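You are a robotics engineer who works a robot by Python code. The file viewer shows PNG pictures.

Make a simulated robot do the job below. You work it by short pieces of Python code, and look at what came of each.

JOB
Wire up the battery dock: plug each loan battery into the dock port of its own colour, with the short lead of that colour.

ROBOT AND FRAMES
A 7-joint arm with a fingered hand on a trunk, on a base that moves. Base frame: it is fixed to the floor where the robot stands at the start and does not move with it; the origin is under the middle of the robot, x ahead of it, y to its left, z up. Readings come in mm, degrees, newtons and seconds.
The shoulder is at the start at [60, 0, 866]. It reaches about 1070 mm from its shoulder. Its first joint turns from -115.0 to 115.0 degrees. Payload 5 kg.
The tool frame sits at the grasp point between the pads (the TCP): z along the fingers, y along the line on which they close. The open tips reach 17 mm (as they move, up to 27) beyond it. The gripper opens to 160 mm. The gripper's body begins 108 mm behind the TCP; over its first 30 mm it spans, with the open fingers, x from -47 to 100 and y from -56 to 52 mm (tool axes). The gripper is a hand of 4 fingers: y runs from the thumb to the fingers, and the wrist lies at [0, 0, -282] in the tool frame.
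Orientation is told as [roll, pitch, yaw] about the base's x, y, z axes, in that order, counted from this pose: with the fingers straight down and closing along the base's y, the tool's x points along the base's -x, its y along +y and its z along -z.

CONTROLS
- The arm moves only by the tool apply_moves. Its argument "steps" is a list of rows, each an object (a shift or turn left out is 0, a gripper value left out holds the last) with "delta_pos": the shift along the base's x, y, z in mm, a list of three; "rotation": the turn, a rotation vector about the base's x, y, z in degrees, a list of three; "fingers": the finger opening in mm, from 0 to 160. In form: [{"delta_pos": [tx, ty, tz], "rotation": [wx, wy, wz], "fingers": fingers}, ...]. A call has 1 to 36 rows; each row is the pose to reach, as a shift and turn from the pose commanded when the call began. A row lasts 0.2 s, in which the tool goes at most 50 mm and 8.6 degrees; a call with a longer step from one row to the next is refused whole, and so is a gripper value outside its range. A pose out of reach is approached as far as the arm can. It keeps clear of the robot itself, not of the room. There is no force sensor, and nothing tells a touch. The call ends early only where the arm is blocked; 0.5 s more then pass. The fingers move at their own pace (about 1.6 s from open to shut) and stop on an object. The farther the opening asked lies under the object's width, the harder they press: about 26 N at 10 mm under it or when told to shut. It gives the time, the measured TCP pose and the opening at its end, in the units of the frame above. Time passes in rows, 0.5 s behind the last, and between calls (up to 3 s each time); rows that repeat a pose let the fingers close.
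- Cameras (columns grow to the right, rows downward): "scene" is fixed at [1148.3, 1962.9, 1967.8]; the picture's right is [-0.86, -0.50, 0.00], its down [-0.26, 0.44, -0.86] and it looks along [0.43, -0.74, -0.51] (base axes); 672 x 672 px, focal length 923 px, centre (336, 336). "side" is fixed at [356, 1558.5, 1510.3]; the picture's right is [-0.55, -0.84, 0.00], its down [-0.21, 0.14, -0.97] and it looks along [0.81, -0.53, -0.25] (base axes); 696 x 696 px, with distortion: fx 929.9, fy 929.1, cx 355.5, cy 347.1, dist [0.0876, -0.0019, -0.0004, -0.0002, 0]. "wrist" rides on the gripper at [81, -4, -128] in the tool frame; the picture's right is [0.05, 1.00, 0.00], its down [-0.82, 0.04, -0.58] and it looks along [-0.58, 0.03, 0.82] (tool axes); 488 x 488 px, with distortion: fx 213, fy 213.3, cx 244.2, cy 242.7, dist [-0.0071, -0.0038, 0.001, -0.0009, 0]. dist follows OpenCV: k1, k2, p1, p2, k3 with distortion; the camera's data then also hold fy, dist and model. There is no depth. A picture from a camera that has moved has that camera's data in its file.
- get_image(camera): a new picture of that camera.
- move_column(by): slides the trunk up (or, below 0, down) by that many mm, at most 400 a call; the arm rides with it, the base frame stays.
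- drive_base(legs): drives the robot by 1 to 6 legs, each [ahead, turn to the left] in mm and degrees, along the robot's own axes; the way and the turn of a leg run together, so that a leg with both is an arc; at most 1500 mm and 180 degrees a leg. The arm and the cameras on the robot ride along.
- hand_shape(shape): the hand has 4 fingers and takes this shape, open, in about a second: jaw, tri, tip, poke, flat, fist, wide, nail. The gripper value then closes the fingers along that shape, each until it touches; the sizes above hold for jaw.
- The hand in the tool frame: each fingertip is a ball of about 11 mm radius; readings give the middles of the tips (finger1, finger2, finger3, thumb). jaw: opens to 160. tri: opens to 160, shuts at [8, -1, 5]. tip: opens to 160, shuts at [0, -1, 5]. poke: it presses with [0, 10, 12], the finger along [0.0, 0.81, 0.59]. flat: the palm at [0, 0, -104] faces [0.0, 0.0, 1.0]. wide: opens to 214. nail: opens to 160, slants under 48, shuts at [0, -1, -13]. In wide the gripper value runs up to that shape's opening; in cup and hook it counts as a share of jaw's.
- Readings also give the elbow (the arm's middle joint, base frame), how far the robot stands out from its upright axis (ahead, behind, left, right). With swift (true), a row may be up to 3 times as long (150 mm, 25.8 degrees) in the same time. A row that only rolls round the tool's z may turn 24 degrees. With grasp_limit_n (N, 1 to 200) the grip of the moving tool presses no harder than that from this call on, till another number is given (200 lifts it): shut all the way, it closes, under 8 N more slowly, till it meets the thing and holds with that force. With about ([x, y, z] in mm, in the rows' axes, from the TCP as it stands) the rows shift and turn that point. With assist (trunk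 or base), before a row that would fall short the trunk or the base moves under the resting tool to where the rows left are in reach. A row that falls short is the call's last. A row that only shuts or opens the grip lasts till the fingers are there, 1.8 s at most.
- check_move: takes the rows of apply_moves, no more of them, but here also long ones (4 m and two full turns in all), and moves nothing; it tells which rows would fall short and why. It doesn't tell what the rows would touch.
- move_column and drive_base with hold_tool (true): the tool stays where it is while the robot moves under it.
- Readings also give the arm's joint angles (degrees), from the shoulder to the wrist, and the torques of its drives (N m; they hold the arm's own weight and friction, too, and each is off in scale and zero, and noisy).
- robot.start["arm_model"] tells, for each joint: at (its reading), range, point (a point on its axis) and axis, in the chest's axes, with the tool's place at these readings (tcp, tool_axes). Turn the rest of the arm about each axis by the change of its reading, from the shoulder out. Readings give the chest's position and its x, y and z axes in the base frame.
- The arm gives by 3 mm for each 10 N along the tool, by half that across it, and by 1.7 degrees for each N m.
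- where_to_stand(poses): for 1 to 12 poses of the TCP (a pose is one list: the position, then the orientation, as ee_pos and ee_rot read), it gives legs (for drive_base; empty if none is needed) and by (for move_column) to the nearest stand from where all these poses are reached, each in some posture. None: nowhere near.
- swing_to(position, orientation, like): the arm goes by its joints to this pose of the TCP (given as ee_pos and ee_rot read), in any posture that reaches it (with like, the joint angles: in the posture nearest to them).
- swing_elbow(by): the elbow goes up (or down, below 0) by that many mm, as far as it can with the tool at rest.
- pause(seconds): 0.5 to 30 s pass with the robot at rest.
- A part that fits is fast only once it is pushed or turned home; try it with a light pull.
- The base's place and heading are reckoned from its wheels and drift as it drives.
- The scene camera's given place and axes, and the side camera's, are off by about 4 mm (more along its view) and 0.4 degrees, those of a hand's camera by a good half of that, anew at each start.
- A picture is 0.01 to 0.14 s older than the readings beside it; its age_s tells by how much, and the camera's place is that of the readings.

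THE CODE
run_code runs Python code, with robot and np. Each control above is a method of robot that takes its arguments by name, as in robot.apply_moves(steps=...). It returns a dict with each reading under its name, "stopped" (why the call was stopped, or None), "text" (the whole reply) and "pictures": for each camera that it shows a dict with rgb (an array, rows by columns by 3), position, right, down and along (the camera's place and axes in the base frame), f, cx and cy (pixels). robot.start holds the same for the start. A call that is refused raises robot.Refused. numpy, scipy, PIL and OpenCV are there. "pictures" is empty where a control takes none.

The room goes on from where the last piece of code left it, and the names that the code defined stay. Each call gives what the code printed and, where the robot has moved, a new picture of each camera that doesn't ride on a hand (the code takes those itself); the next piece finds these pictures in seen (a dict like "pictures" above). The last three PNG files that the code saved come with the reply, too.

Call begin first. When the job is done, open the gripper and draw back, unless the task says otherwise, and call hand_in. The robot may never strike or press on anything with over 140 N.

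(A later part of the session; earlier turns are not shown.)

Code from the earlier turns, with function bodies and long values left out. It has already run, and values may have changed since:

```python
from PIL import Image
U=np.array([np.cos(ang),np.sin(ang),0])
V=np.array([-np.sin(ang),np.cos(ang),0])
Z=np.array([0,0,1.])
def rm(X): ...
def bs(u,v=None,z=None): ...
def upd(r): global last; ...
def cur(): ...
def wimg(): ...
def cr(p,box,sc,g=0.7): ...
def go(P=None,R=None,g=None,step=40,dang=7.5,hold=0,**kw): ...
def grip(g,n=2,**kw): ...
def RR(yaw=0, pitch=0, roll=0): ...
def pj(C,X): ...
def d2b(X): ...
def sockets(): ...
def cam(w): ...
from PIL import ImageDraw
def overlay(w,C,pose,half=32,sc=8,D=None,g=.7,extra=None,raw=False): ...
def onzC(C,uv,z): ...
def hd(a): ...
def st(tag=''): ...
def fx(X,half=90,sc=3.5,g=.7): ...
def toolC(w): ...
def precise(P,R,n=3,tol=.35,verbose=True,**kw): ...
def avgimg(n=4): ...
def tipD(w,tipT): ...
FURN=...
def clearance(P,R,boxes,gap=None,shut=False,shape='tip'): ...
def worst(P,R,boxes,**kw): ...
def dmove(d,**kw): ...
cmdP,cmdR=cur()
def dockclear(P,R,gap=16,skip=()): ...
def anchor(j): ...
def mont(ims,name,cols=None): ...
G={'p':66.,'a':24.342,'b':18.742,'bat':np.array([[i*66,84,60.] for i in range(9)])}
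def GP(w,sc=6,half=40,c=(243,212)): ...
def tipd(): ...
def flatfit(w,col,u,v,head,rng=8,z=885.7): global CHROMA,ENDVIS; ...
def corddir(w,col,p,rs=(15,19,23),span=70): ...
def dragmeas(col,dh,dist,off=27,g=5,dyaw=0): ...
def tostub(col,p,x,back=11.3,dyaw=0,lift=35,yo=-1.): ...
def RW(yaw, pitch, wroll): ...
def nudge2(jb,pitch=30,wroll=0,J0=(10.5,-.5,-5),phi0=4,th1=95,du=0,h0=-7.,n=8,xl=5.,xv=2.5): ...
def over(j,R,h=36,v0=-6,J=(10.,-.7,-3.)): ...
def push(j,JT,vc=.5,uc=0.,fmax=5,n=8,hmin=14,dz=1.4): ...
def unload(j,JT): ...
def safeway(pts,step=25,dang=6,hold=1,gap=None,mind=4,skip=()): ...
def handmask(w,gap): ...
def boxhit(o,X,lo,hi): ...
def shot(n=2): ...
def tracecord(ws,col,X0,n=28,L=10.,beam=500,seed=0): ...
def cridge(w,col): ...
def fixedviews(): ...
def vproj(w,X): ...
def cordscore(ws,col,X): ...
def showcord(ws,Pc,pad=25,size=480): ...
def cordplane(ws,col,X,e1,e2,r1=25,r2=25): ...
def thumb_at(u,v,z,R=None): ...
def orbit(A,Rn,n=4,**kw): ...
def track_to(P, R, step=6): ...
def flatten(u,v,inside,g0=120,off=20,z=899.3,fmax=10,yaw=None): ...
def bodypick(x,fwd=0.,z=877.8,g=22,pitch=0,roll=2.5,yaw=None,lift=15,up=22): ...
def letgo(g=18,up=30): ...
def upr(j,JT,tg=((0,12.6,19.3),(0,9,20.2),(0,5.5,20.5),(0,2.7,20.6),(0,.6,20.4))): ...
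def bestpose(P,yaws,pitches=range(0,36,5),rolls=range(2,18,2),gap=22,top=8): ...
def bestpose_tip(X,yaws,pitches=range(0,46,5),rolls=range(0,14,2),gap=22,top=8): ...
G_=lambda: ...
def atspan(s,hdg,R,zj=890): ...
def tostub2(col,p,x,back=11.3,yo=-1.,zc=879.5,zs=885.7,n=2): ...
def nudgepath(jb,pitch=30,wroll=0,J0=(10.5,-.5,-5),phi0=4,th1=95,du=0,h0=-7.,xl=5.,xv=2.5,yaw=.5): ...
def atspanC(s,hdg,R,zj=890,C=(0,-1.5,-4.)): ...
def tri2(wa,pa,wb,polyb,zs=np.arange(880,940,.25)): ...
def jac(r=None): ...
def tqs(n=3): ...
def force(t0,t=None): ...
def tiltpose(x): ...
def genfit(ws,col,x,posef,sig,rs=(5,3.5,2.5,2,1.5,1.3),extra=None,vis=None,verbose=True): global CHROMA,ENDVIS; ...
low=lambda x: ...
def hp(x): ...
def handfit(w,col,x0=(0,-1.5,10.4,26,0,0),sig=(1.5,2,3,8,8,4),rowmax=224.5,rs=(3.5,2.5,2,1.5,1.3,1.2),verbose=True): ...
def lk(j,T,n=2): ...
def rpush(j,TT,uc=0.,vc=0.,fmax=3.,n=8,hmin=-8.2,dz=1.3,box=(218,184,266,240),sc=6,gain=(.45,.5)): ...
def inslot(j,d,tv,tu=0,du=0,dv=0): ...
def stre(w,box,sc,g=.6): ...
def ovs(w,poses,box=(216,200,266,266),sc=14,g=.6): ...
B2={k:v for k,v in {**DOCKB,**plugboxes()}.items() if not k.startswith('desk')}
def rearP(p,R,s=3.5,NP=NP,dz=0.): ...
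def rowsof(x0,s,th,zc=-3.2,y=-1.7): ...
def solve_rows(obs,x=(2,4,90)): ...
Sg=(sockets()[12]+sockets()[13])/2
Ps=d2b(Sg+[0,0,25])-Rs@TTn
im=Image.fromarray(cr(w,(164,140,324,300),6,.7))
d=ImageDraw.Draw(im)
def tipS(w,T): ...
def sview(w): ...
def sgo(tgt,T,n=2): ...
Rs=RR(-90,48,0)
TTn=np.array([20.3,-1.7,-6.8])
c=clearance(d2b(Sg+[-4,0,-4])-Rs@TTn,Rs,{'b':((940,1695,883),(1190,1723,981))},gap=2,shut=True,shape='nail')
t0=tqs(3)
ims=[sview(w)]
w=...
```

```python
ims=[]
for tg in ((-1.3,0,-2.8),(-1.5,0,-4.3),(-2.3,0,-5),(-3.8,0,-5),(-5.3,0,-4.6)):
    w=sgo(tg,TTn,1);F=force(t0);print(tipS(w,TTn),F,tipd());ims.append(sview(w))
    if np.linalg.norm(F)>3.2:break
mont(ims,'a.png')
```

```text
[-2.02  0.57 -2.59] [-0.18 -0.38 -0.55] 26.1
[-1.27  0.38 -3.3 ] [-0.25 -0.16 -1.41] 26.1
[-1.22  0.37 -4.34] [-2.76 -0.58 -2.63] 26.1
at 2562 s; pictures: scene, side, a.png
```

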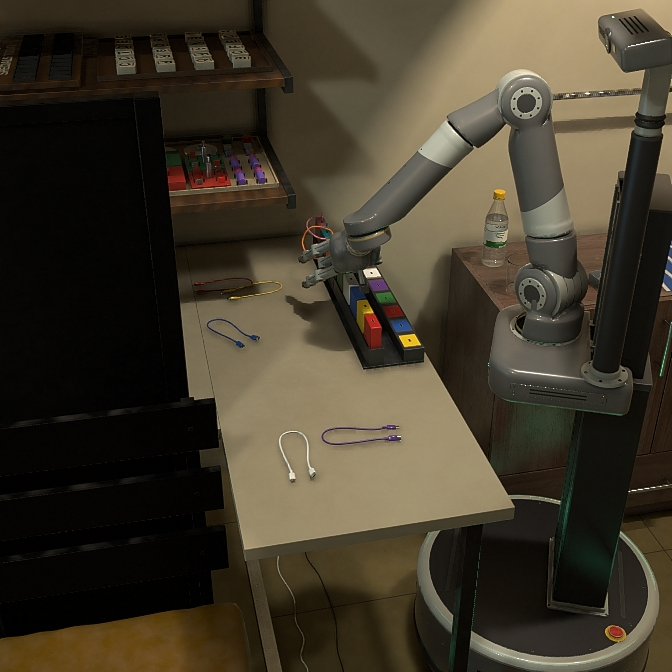

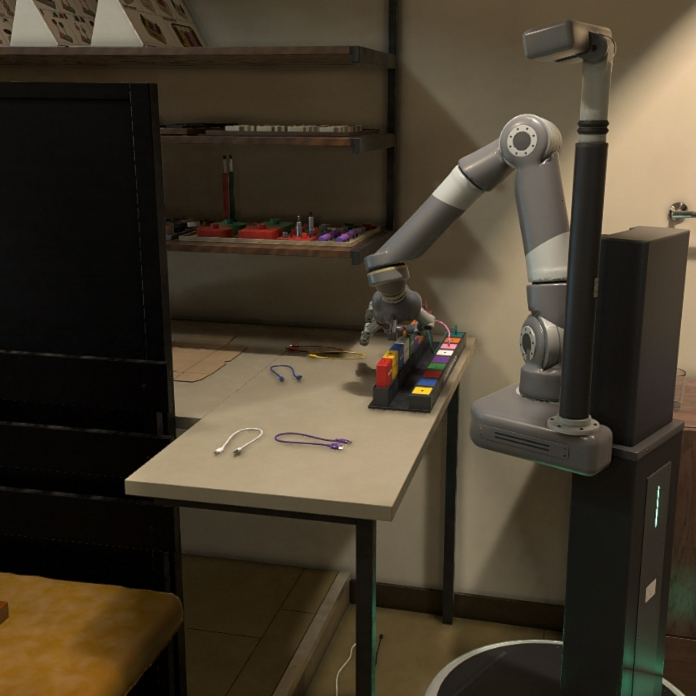

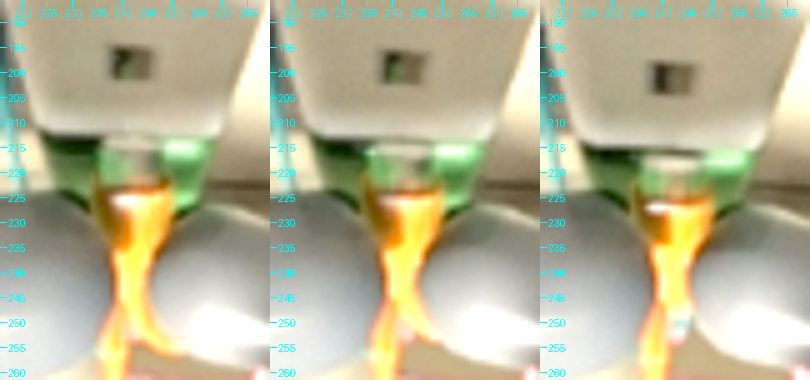

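```python
dmove([2,0,14]);R=RR(-113,15,4.5);JB=np.array([-4.,-1.7,0.])
safeway([(bs(1205,1740,1030),RR(-95,35,2)),(bs(1170,1810,1000),RR(-108,22,4)),(atspanC(255,153,R,925,JB),R),(atspanC(268,153,R,912,JB),R)],step=15,hold=2)
t0=tqs(3)
for s in (272,275,277,279,281,283):
    go(atspanC(s,153,R,912,JB),step=2,hold=2);f=force(t0,tqs(2))@rm(hd(153));print(s,round(f,2),tipd())
    if f>.7:break
upd(robot.pause(seconds=15));w=avgimg(2)
mont([cr(w,(144,140,344,340),3.5,.7)]+fx(bs(1260,1770,950),half=70,sc=4.2),'a.png')
```

```text
min dock ('bats', 22.7, [0, -19, -2]) [1218.13 1716.2  1006.79] furn ('shelf1', 40.4, [-30, 70, -58]) [1205. 1740. 1030.]
272 0.26 27.0
275 0.4 27.0
277 0.81 27.0
at 2588 s; pictures: scene, side, a.png
```

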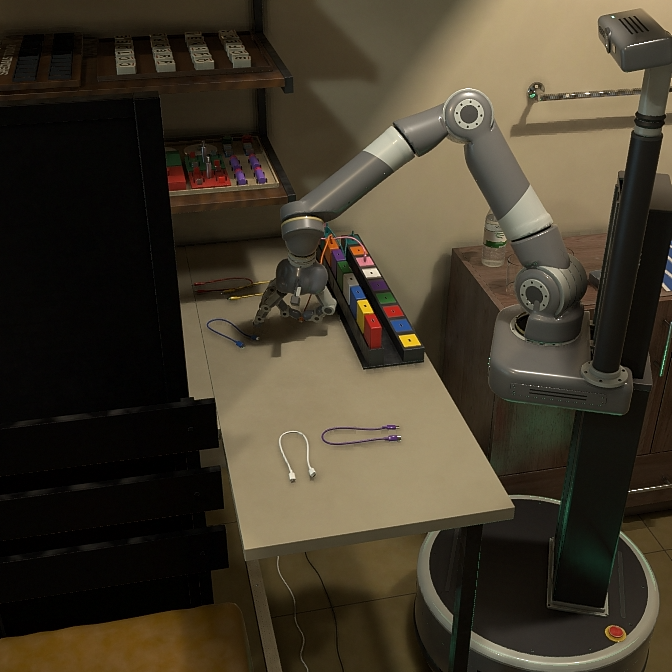

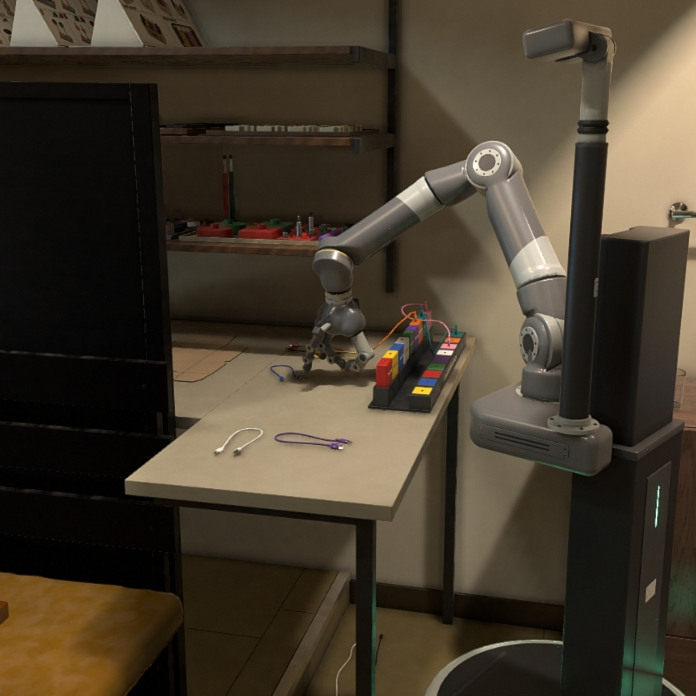

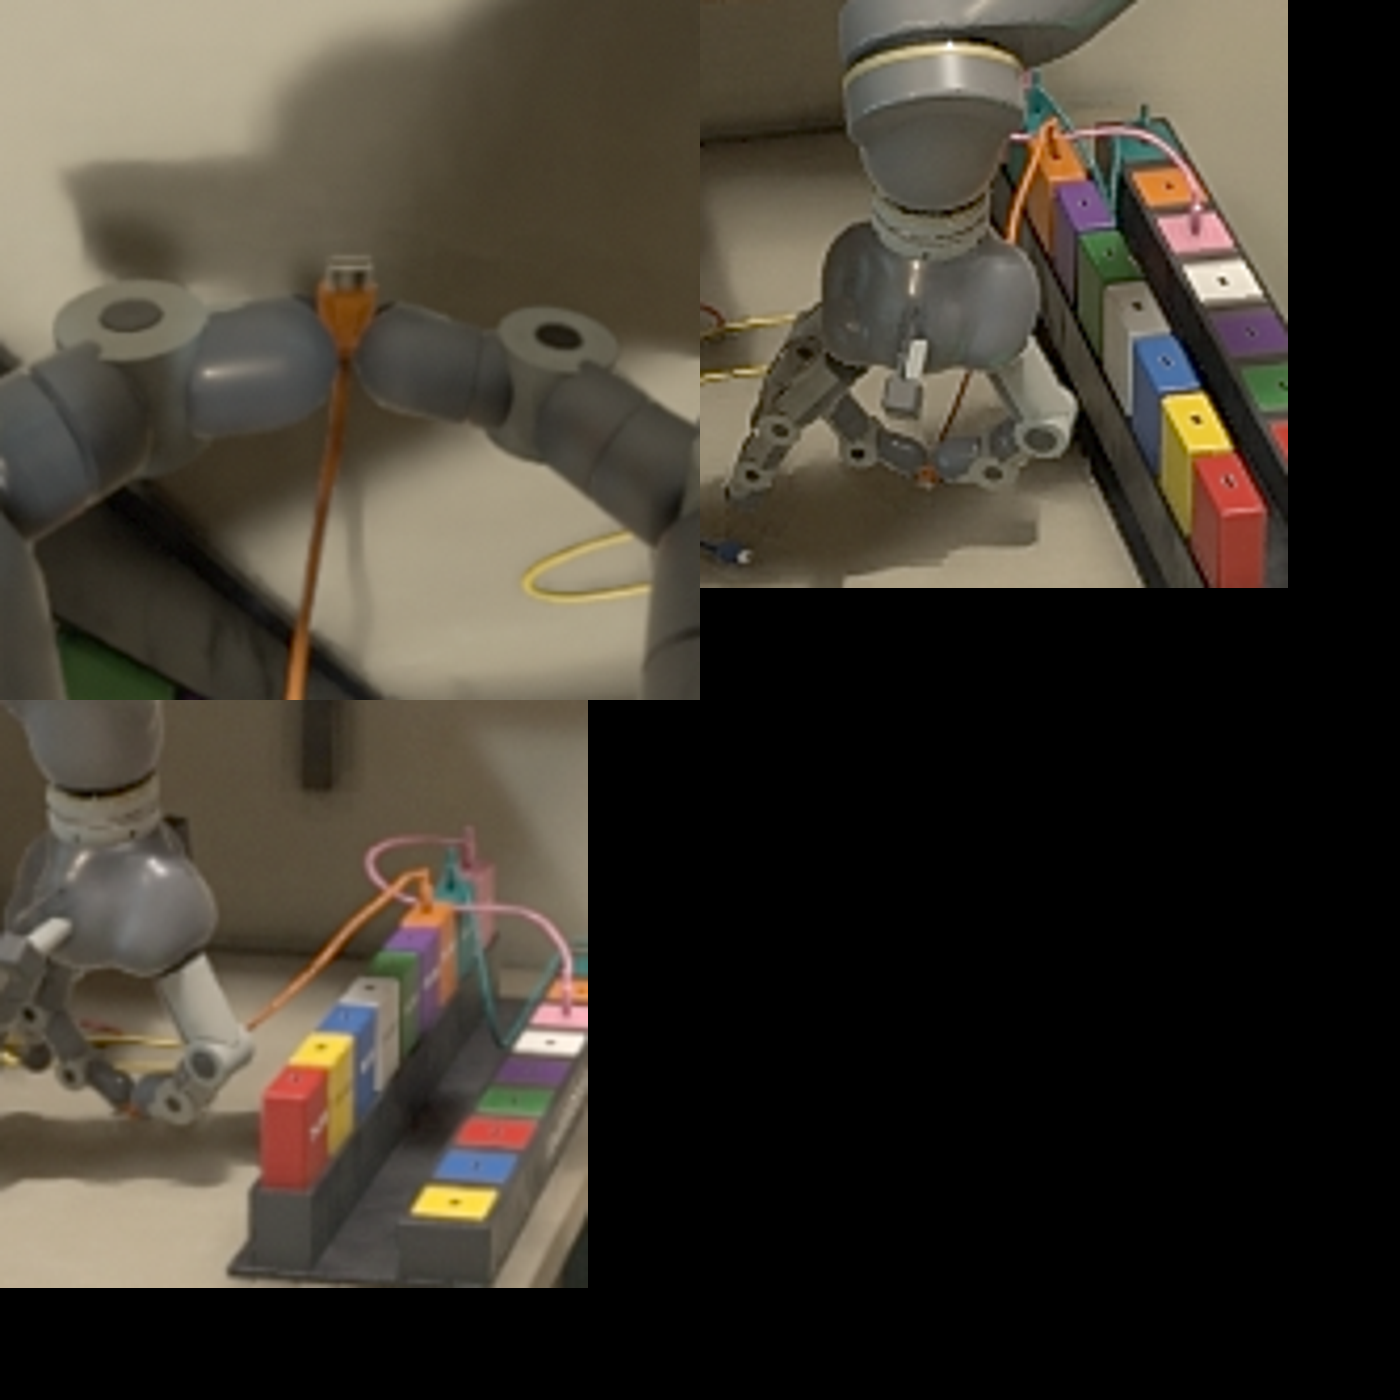

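```python
R=RR(-114,11,12)
safeway([(atspanC(250,152,R,900,JB),R),(atspanC(228,151,R,890,JB),R)],step=8,hold=1,mind=2);t0=tqs(2)
for z_ in (887.5,886):
    go(atspanC(228,151,R,z_,JB),step=2,hold=1);F=force(t0);print(rm(cur()[0]),F)
    if F[2]<-2:break
ims=[GP(wimg())];grip(8,4,grasp_limit_n=200);ims.append(GP(wimg()))
R=RR(-114,11,4.5);go(cmdP,R,hold=1);w=avgimg(3)
q=rm(cmdP+hd(156)*4);p,x=flatfit(w,'orange',q[0],q[1],156,rng=10);print(corddir(w,'orange',p,rs=(12,14,16),span=50))
mont(ims+[overlay(w,cam(w),p,half=40,sc=6),cr(w,(144,140,344,340),2.4,.7)],'a.png')
```

```text
min dock ('holder', 7.9, [0, -61, -47]) [1189.04 1809.79  889.58] furn ('shelf1', 50.5, [0, 0, -235]) [1189.04 1809.79  889.58]
[1191.05 1808.81  888.8 ] [ 0.13  0.   -0.02]
[1189.4  1809.38  886.7 ] [0.31 0.08 0.23]
coarse 0.93 [1189.41 1809.74  885.7 ] 166.0
flat [1188.23 1809.47  166.07] 33.6
168.06045325743747
at 2595 s; pictures: scene, side, a.png
```

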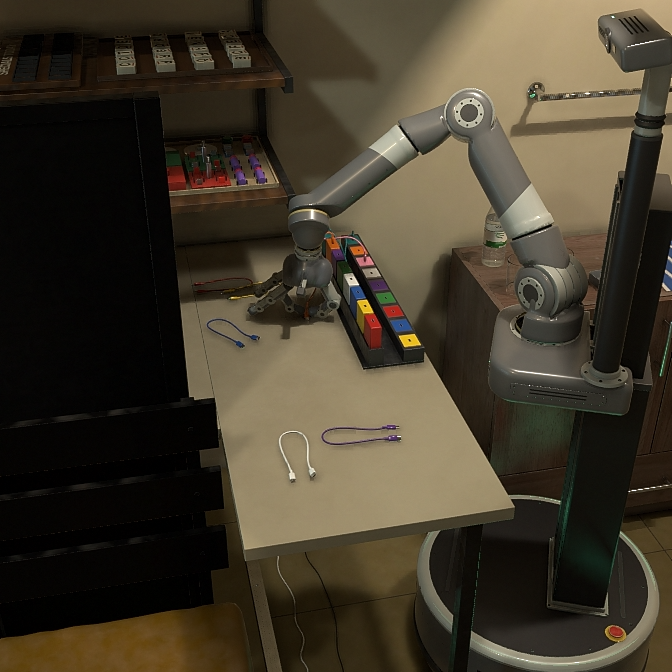

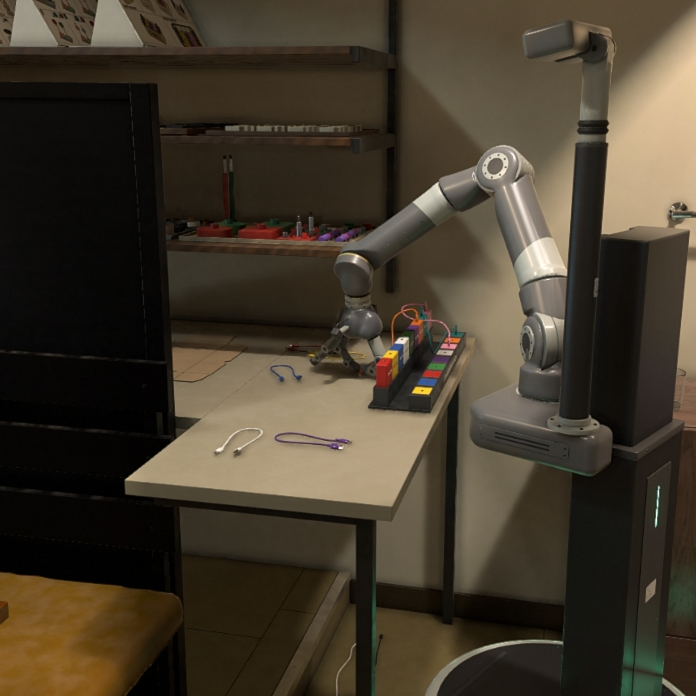

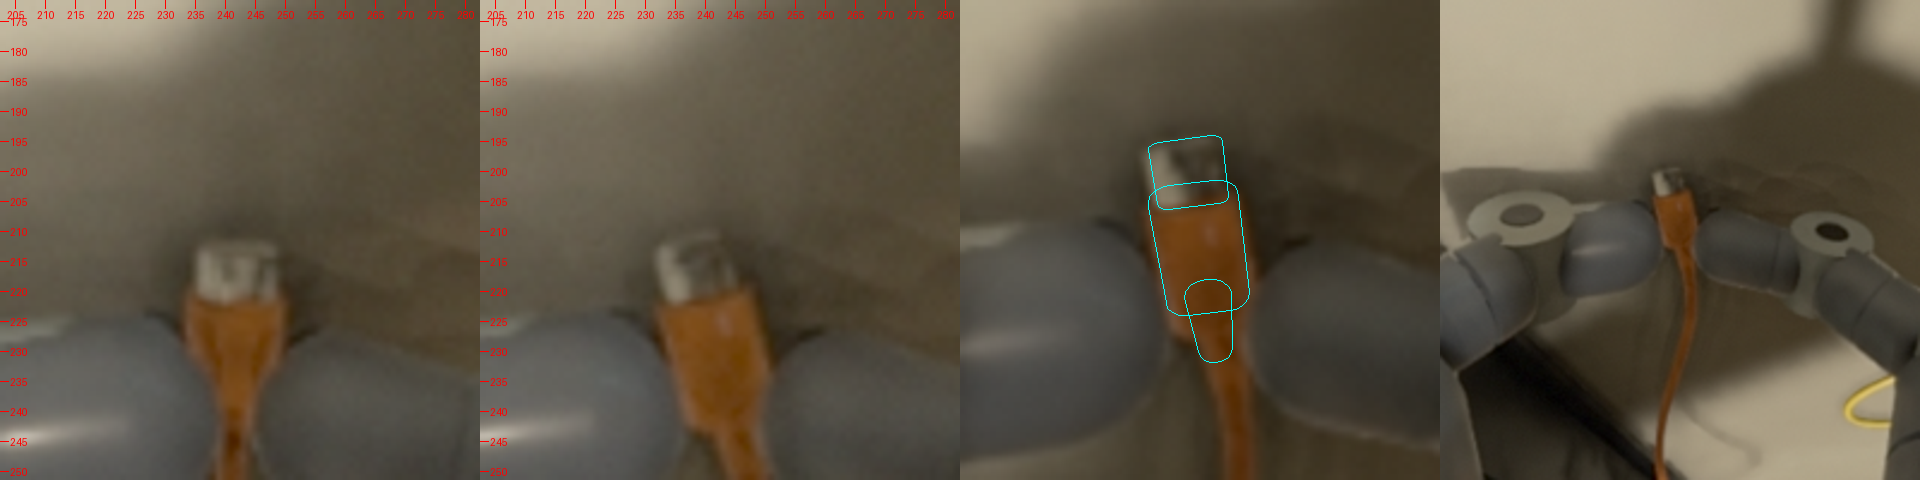

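```python
go(cmdP,g=24,hold=4);go(cmdP+Z*10,step=4,hold=2);w1=avgimg(3)
go(cmdP+V*14-U*10+Z*4,RR(-128,3,4.5),step=6,hold=2);w2=avgimg(3)
def tiltfit(ws,col,u,v,h,els=(5,20,35)):
    low=lambda x:[(x[2]-max(15.4*np.sin(np.radians(x[4]))+1.25*np.cos(np.radians(x[4])),7.7*np.sin(np.radians(x[4]))+3*np.cos(np.radians(x[4])))-882.7)*1.]
    out=[]
    for e in els:
        z=882.7+max(15.4*np.sin(np.radians(e))+1.25,7.7*np.sin(np.radians(e))+3);q=rm(onzC(cam(ws[0]),pj(cam(ws[0]),bs(u,v,885.7)),z))
        out.append(genfit(ws,col,[q[0],q[1],z,h,e,0],tiltpose,[20,20,20,40,60,40],extra=low))
    return max(out,key=lambda t:t[2])[:2]
p,x=tiltfit([w1,w2],'orange',1192,1809,166)
mont([overlay(w_,cam(w_),p,half=40,sc=8) for w_ in (w1,w2)],'a.png')
```

```text
fit [1196.37 1808.59  887.33  178.88   13.11  -15.4 ] 113.4
fit [1196.42 1808.59  887.31  178.68   13.2   -15.35] 115.1
fit [1196.3  1808.6   887.33  178.95   13.53  -14.7 ] 115.0
at 2599 s; pictures: scene, side, a.png
```

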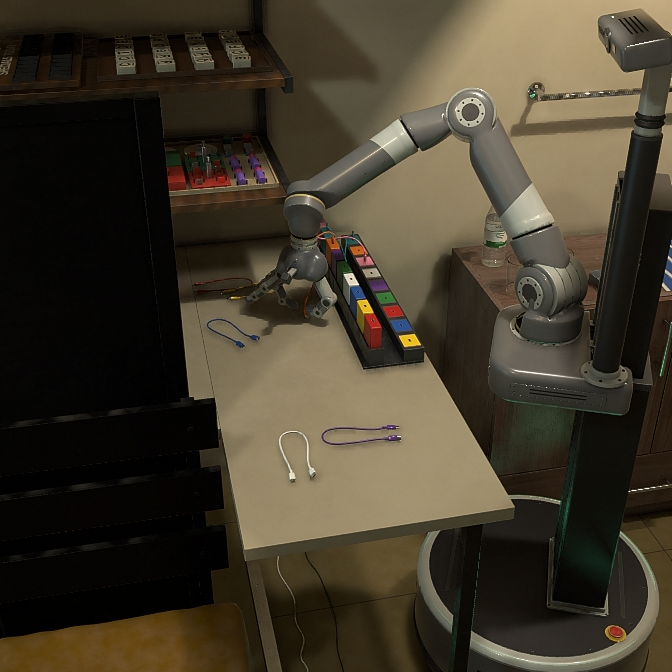

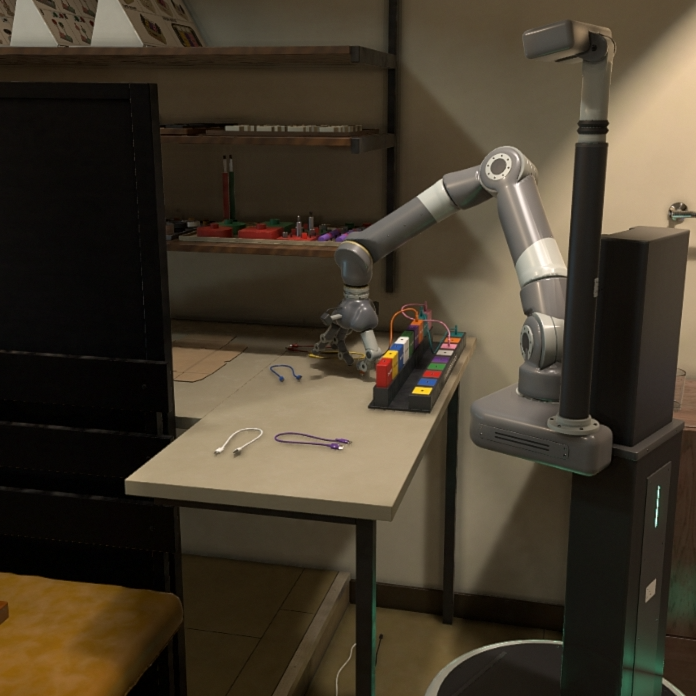

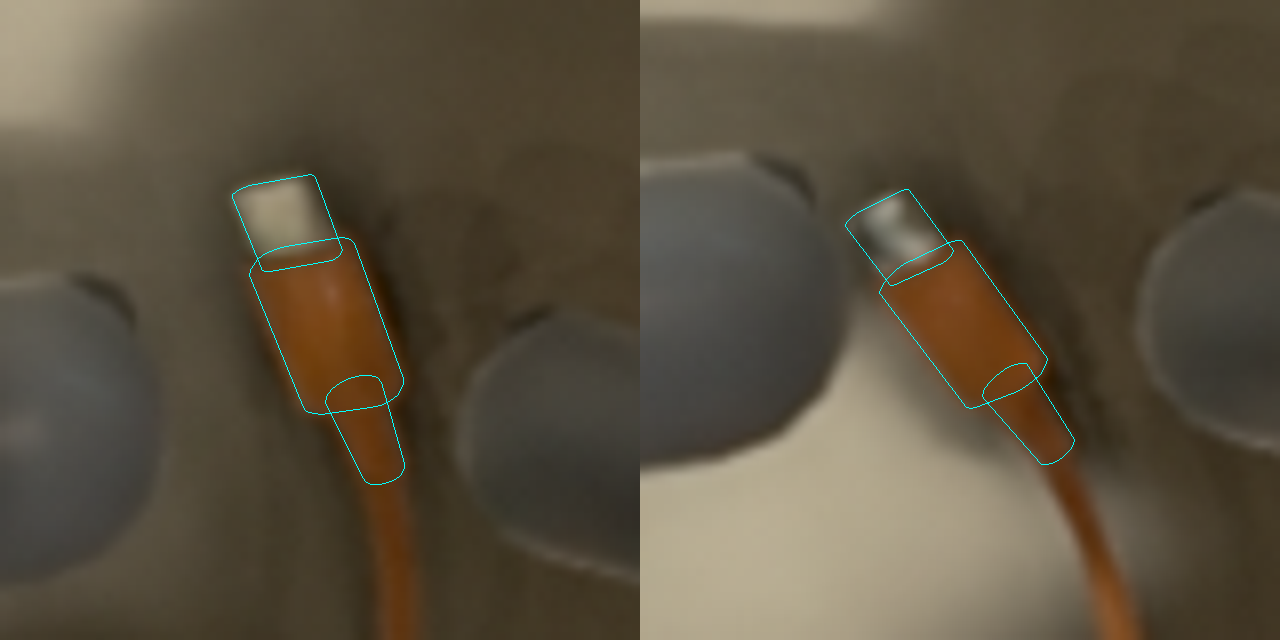

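```python
R=RR(-95,12,4.);J=p[0]-15.4*p[1][:,0];JT0=np.array([11.5,-1.2,-5.2]);P=J-R@JT0
print(rm(J),rm(P),worst(P,R,B2,gap=12,shape='nail'),worst(P+Z*20,R,FURN,gap=12))
go(P+Z*14,R,g=14,step=6,hold=2);e=cur()[0]-cmdP;go(P-e*.6,step=4,hold=2);w=avgimg(3)
p,x,_=genfit([w],'orange',x,tiltpose,[5,5,.5,10,3,3]);Pm,Rm=toolC(w);print('joint in tool',Rm.T@(p[0]-15.4*p[1][:,0]-Pm))
mont([overlay(w,cam(w),p,half=40,sc=8),GP(w,8)],'a.png')
```

```text
[1203.92 1808.42  889.06] [1216.31 1808.9   886.46] ('holder', 5.5, [0, -61, -47]) ('shelf1', 8.0, [0, 0, -235])
fit [1196.9  1808.57  888.16  179.67   16.95  -19.48] 62.9
joint in tool [10.86 -0.33 -6.04]
at 2602 s; pictures: scene, side, a.png
```

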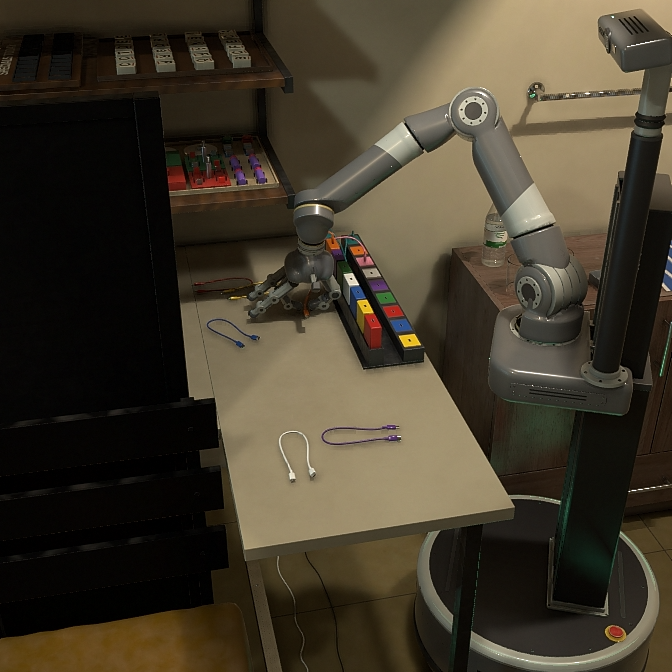

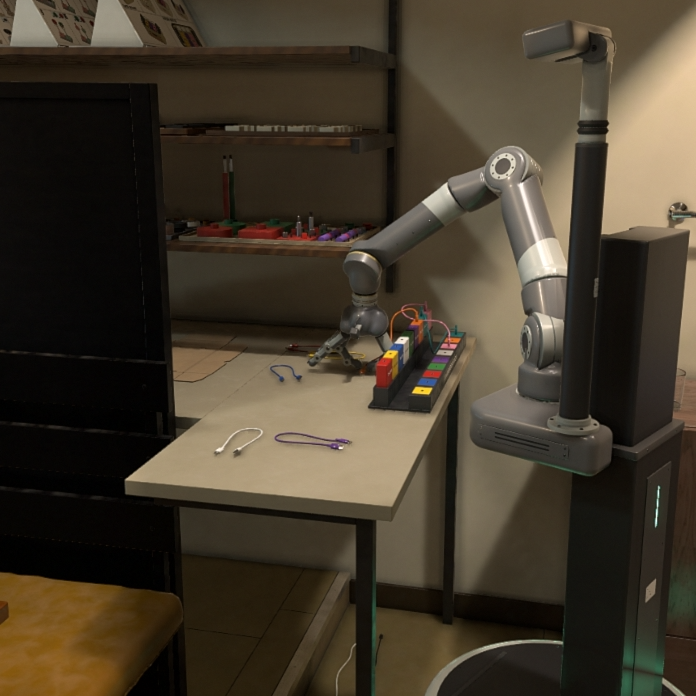

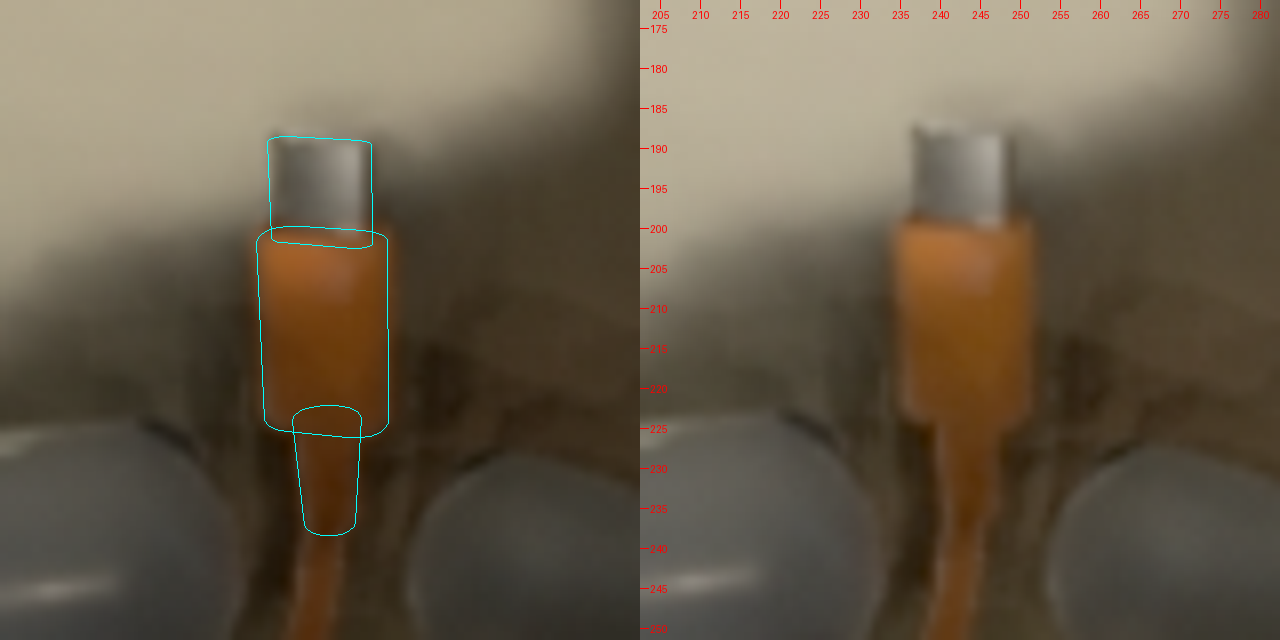

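```python
w1=w;Pk=cmdP.copy()
go(cmdP+Z*8-U*6,RR(-100,14,4),g=26,step=5,hold=1);go(cmdP+V*8,RR(-128,16,4),step=5,hold=2);w2=avgimg(3)
p,x,_=genfit([w1,w2],'orange',x,tiltpose,[10,10,10,20,20,30]);print('tip z',(p[0]+7.7*p[1][:,0])[2],'joint',rm(p[0]-15.4*p[1][:,0]))
mont([overlay(w_,cam(w_),p,half=40,sc=8) for w_ in (w1,w2)],'a.png')
```

```text
fit [1196.98 1808.6   887.26  179.9    19.93  -23.  ] 100.5
tip z 882.0109288809952 joint [1204.22 1808.59  889.89]
at 2605 s; pictures: scene, side, a.png
```

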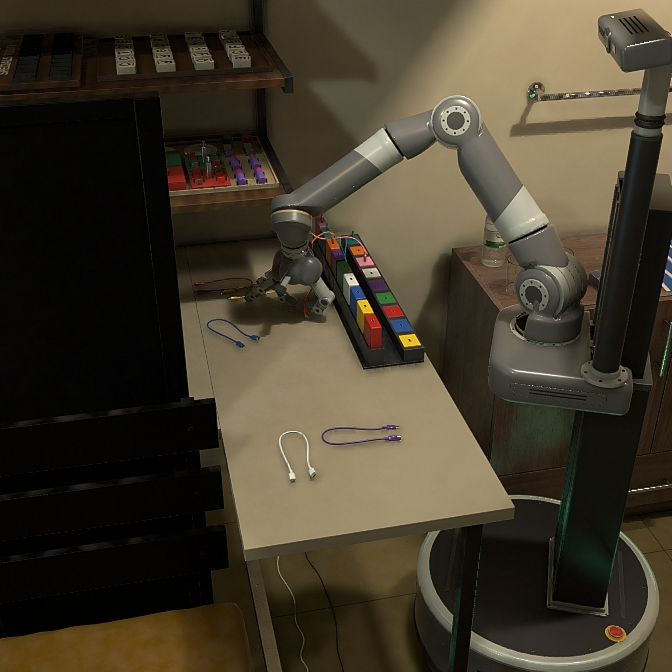

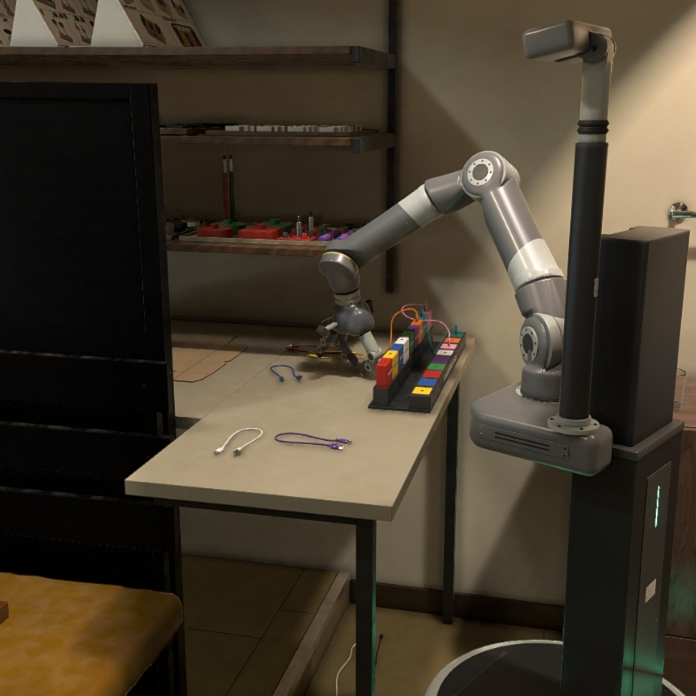

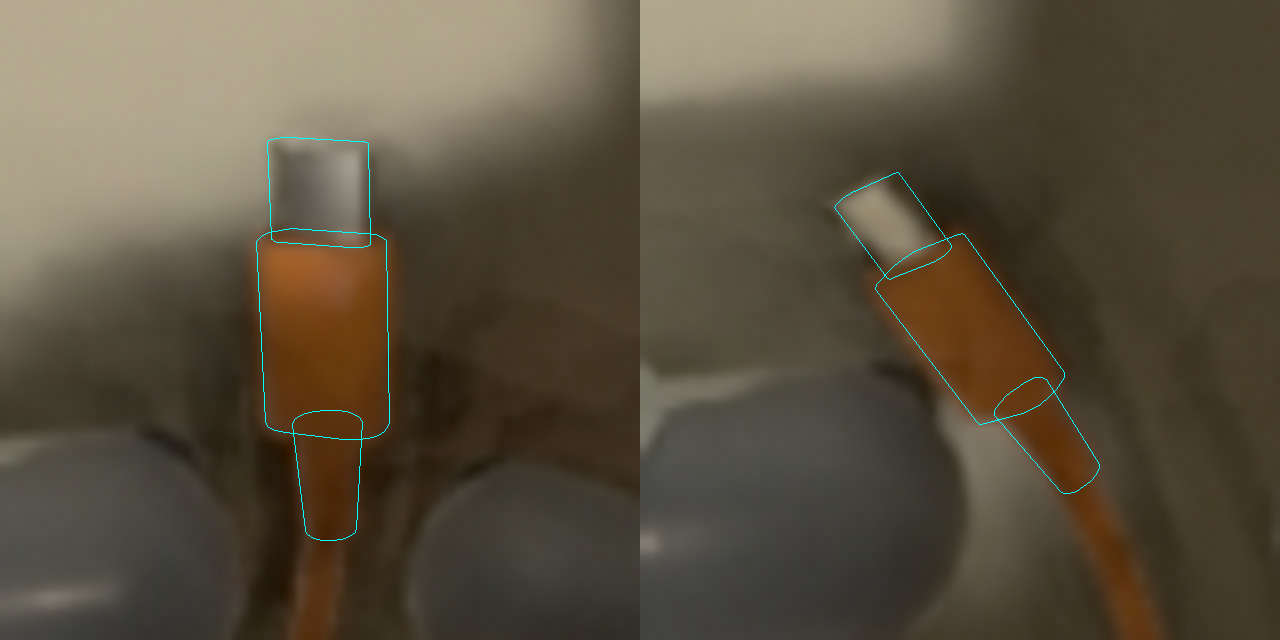

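```python
R=RR(-95,13,4.)
go(Pk+Z*8-U*4,R,step=5,hold=1);go(cmdP,g=12,hold=2);go(Pk+Z*.9,step=3,hold=2);w0=avgimg(2);print(rm(cur()[0]))
grip(0,4,grasp_limit_n=5);w1=avgimg(2);st('shut')
go(cmdP+Z*20-U*10+V*3,step=5,hold=2);w2=avgimg(2);st('up')
mont([GP(w_,8) for w_ in (w0,w1,w2)],'a.png')
```

```text
[1216.59 1808.82  886.3 ]
shut err [ 0.35  0.08 -1.06] rot [0.22 0.09 0.1 ] gap 0.1 tips [[-0.5, 7.6, -9.2], [0.0, -11.0, -12.5]] idle -5.9 -8.7 tq [0.7, -20.88, 5.77, -6.49, -0.73, -0.24, 0.15]
up err [-0.45  0.29  0.44] rot [0.22 0.09 0.1 ] gap 0.1 tips [[-0.5, 7.6, -9.2], [0.0, -11.0, -12.5]] idle -6.9 -5.2 tq [0.7, -20.15, 5.56, -7.02, -0.69, -0.19, 0.1]
at 2612 s; pictures: scene, side, a.png
```

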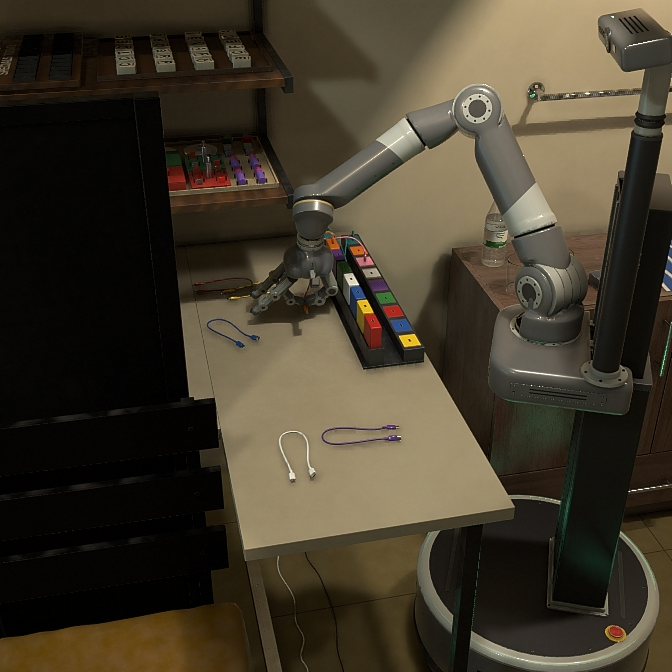

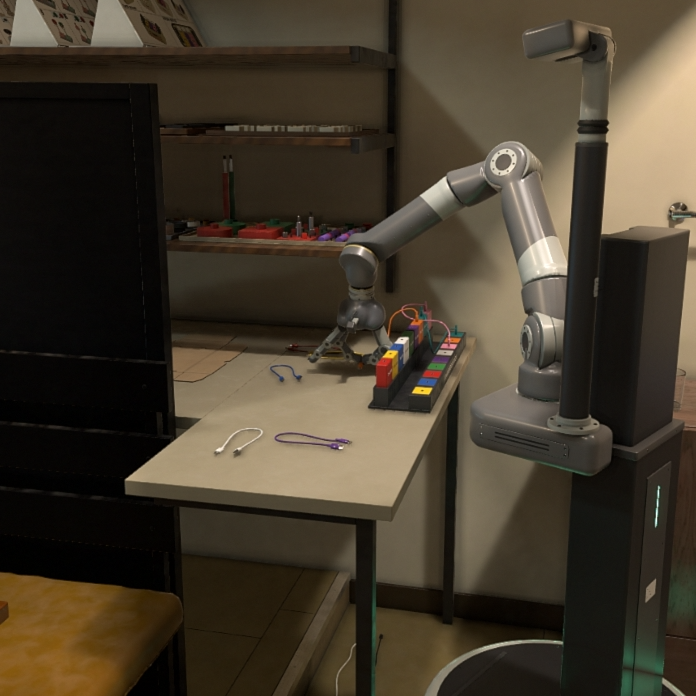

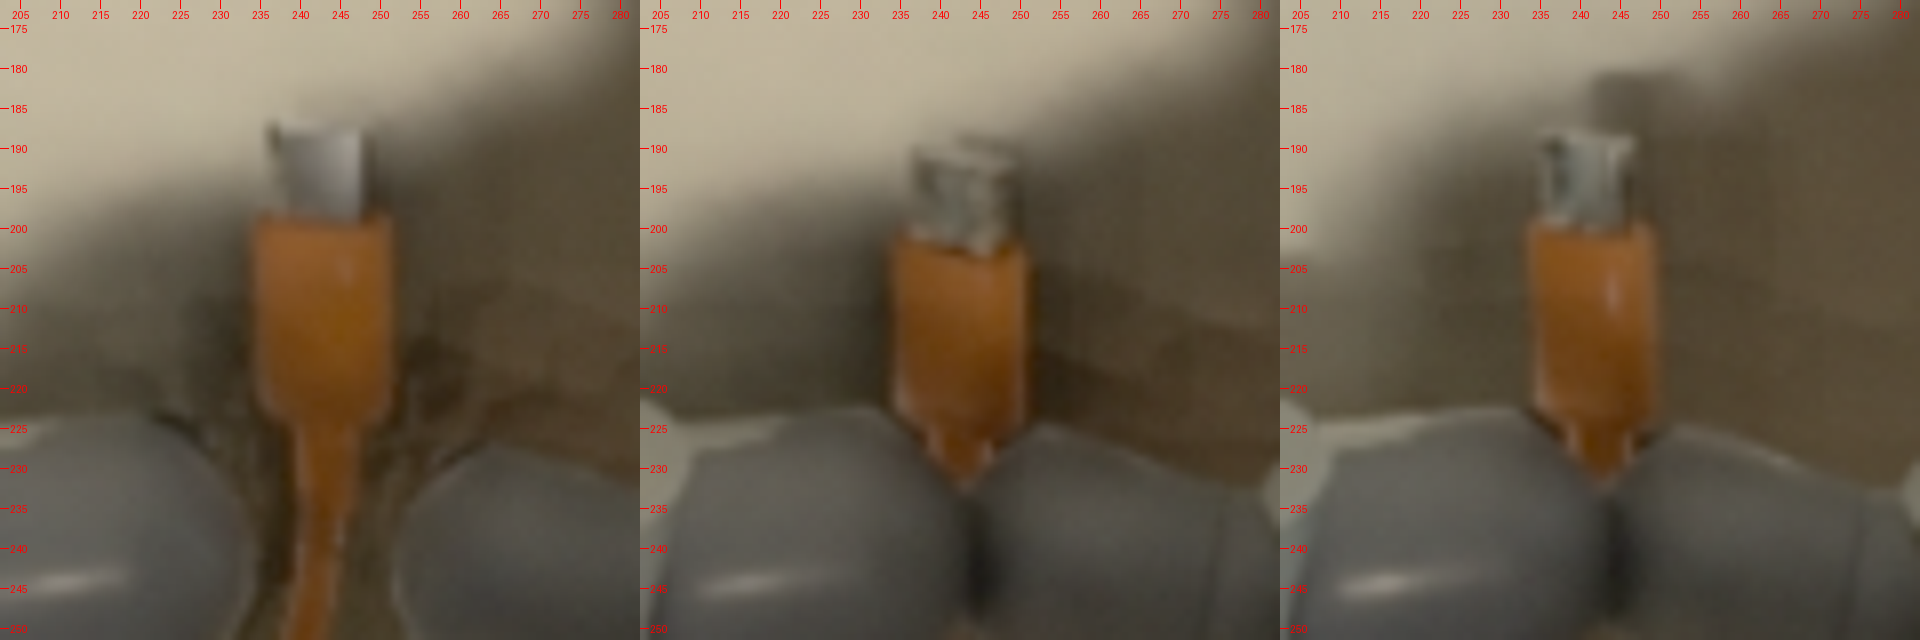

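```python
Rn,npose,th0,th1=nudgepath(13,30,13);P0=npose(th0,0,4);print(rm(P0),dockclear(P0,Rn,2),dockclear(npose(th1,1),Rn,2))
safeway([(bs(1185,1812,950),RR(-95,18,5)),(bs(1175,1795,1020),RR(-80,22,8)),(bs(1200,1775,1035),RW(-35,28,11)),(P0+Z*30+V*4,Rn),(P0,Rn)],step=15,hold=2,mind=1)
w=precise(P0,Rn,n=3,tol=.6,verbose=False);noff=cmdP-P0;w=shot(2);st()
mont([GP(w,8),cr(w,(94,100,394,400),2.1,.7)]+fx(bs(1280,1750,960),half=70,sc=4.5),'a.png',3)
```

```text
[1235.84 1755.72  987.64] (('bats', 15.0, [0, -47, -30]), ('bats', 2.6, [30, 100, 4]), ('shelf1', 72.5, [-52, 0, -137])) (('bats', 12.3, [0, -33, -13]), ('bats', 12.3, [0, -33, -13]), ('shelf1', 99.4, [-52, 0, -137]))
min dock ('bats', 2.6, [30, 100, 4]) [1235.84 1755.72  987.64] furn ('shelf1', 30.5, [0, 0, -235]) [1200.93 1811.7   918.1 ]
 err [0.37 0.61 0.39] rot [ 0.08  0.35 -0.18] gap 0.1 tips [[-0.5, 7.6, -9.2], [-0.7, -10.7, -12.3]] idle 1.3 2.7 tq [0.84, -16.87, 10.35, -5.14, 0.81, -0.51, 0.19]
at 2619 s; pictures: scene, side, a.png
```

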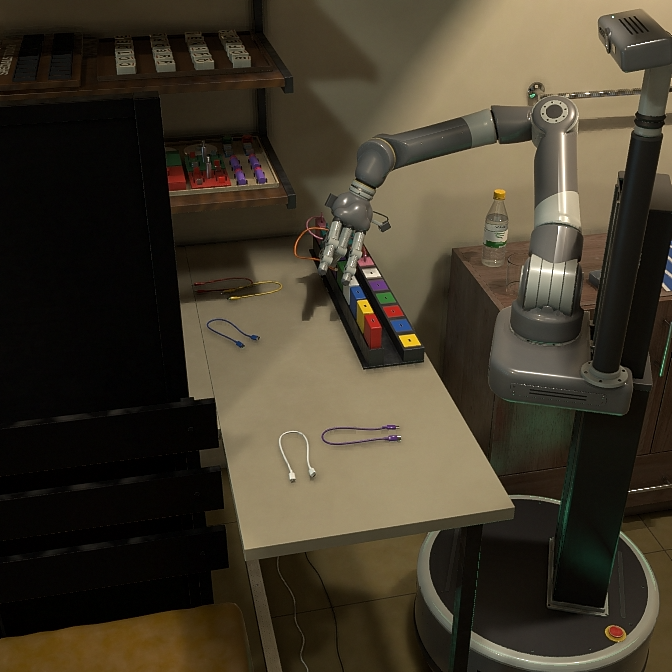

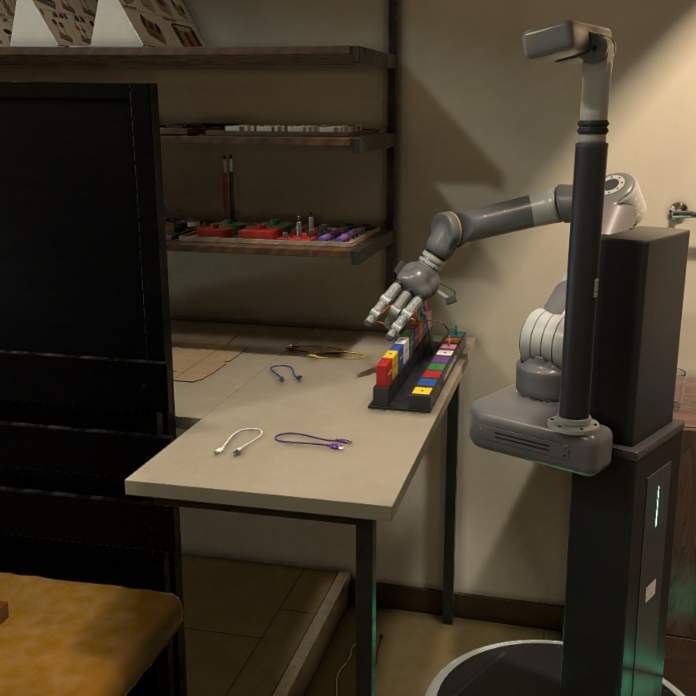

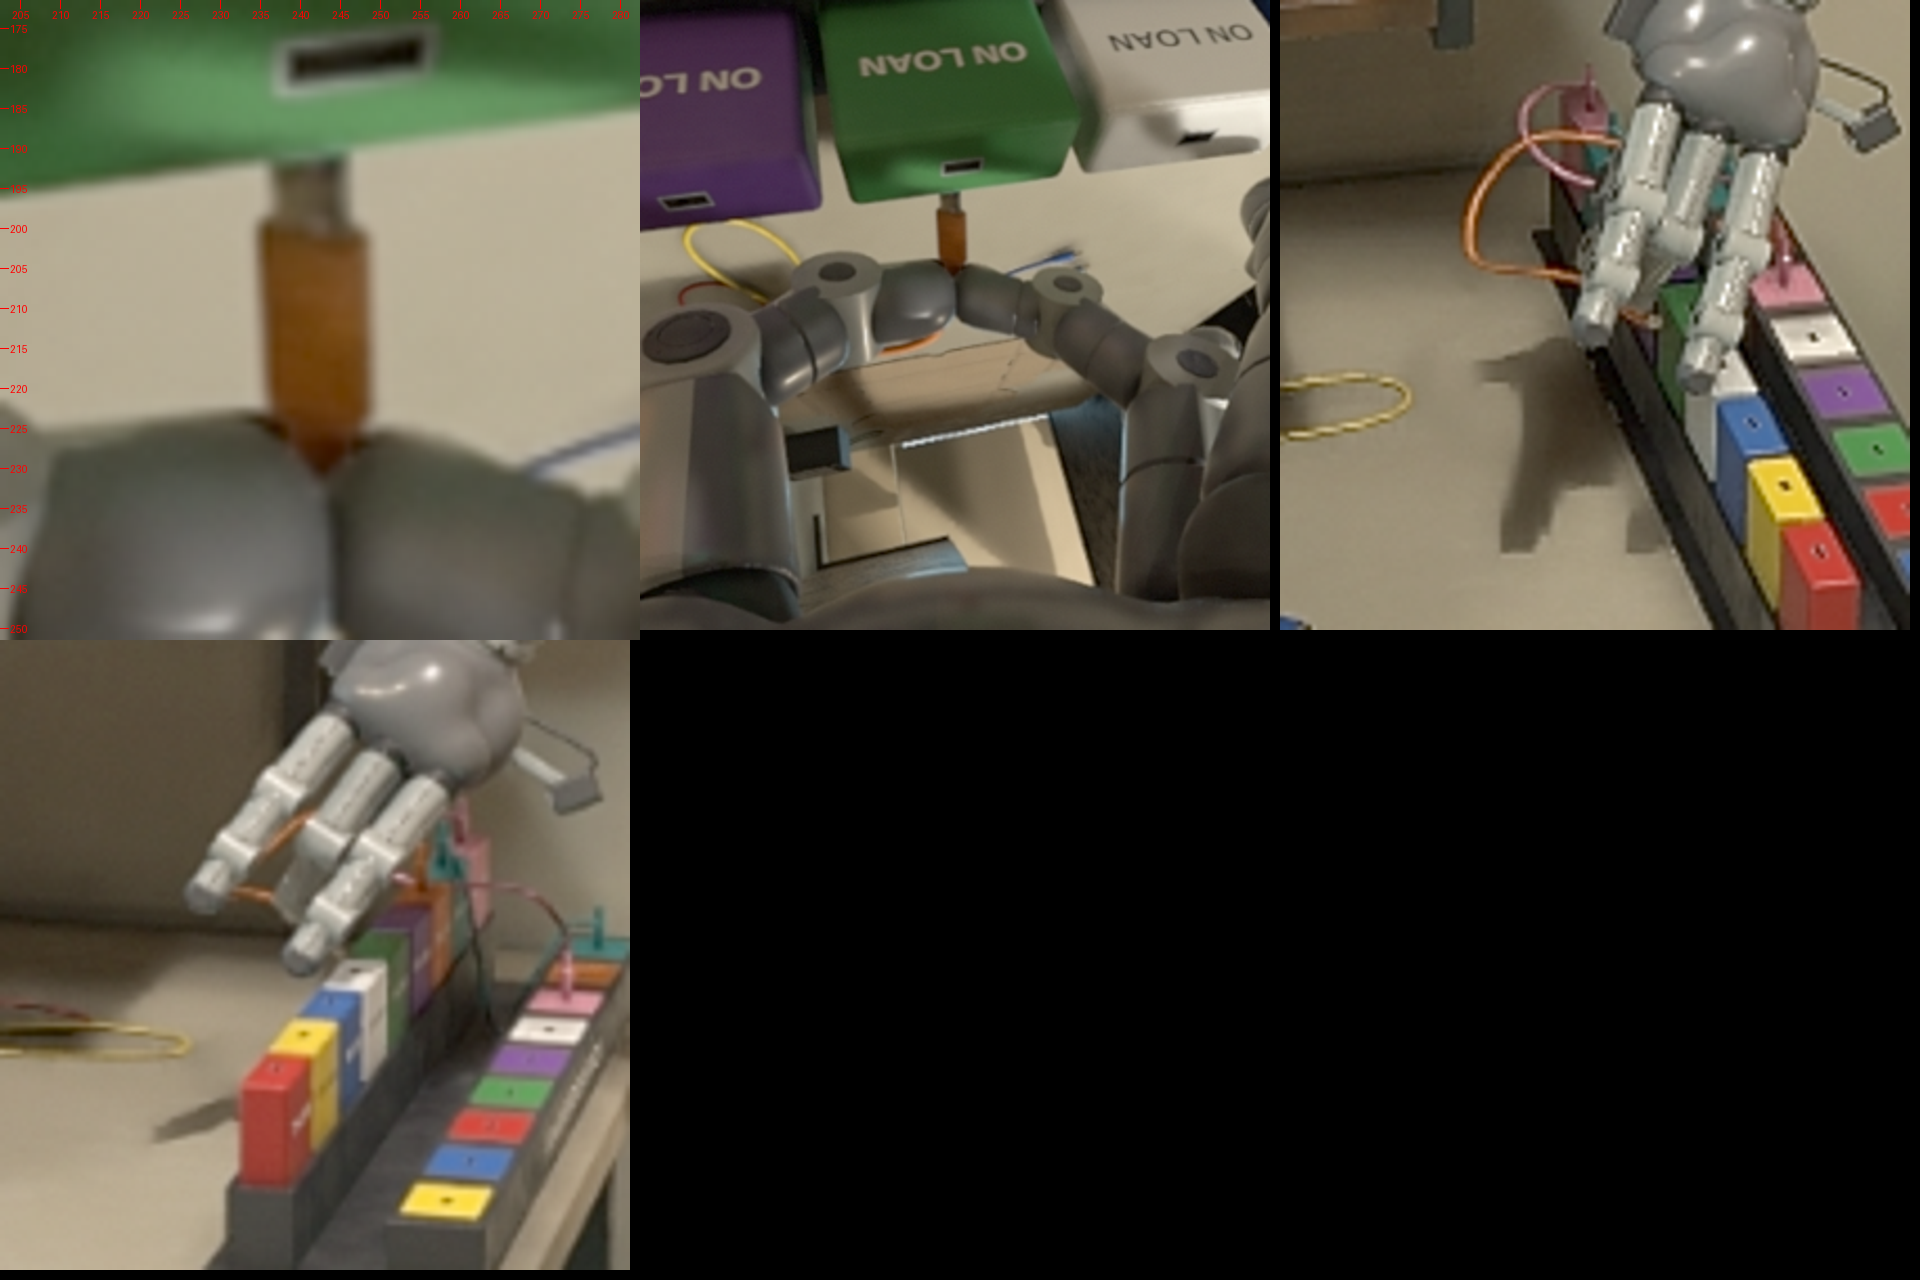

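```python
t0=tqs(2);ims=[]
for k in range(6):
    f=k/8;go(npose(th0+(th1-th0)*f,f)+noff,step=2,hold=1);w=wimg();ims.append(GP(w,6,26,(243,209)));print(round(th0+(th1-th0)*f),force(t0),tipd())
mont(ims,'a.png')
```

```text
34 [ 0.17 -0.54  0.29] 18.299999999999997
42 [-0.1  -0.49 -0.16] 20.0
49 [-0.23 -0.52 -0.29] 20.0
57 [ 0.14 -0.89 -0.38] 20.0
64 [-0.14 -1.39  0.41] 20.0
72 [-0.02 -1.04  0.38] 20.0
at 2625 s; pictures: scene, side, a.png
```

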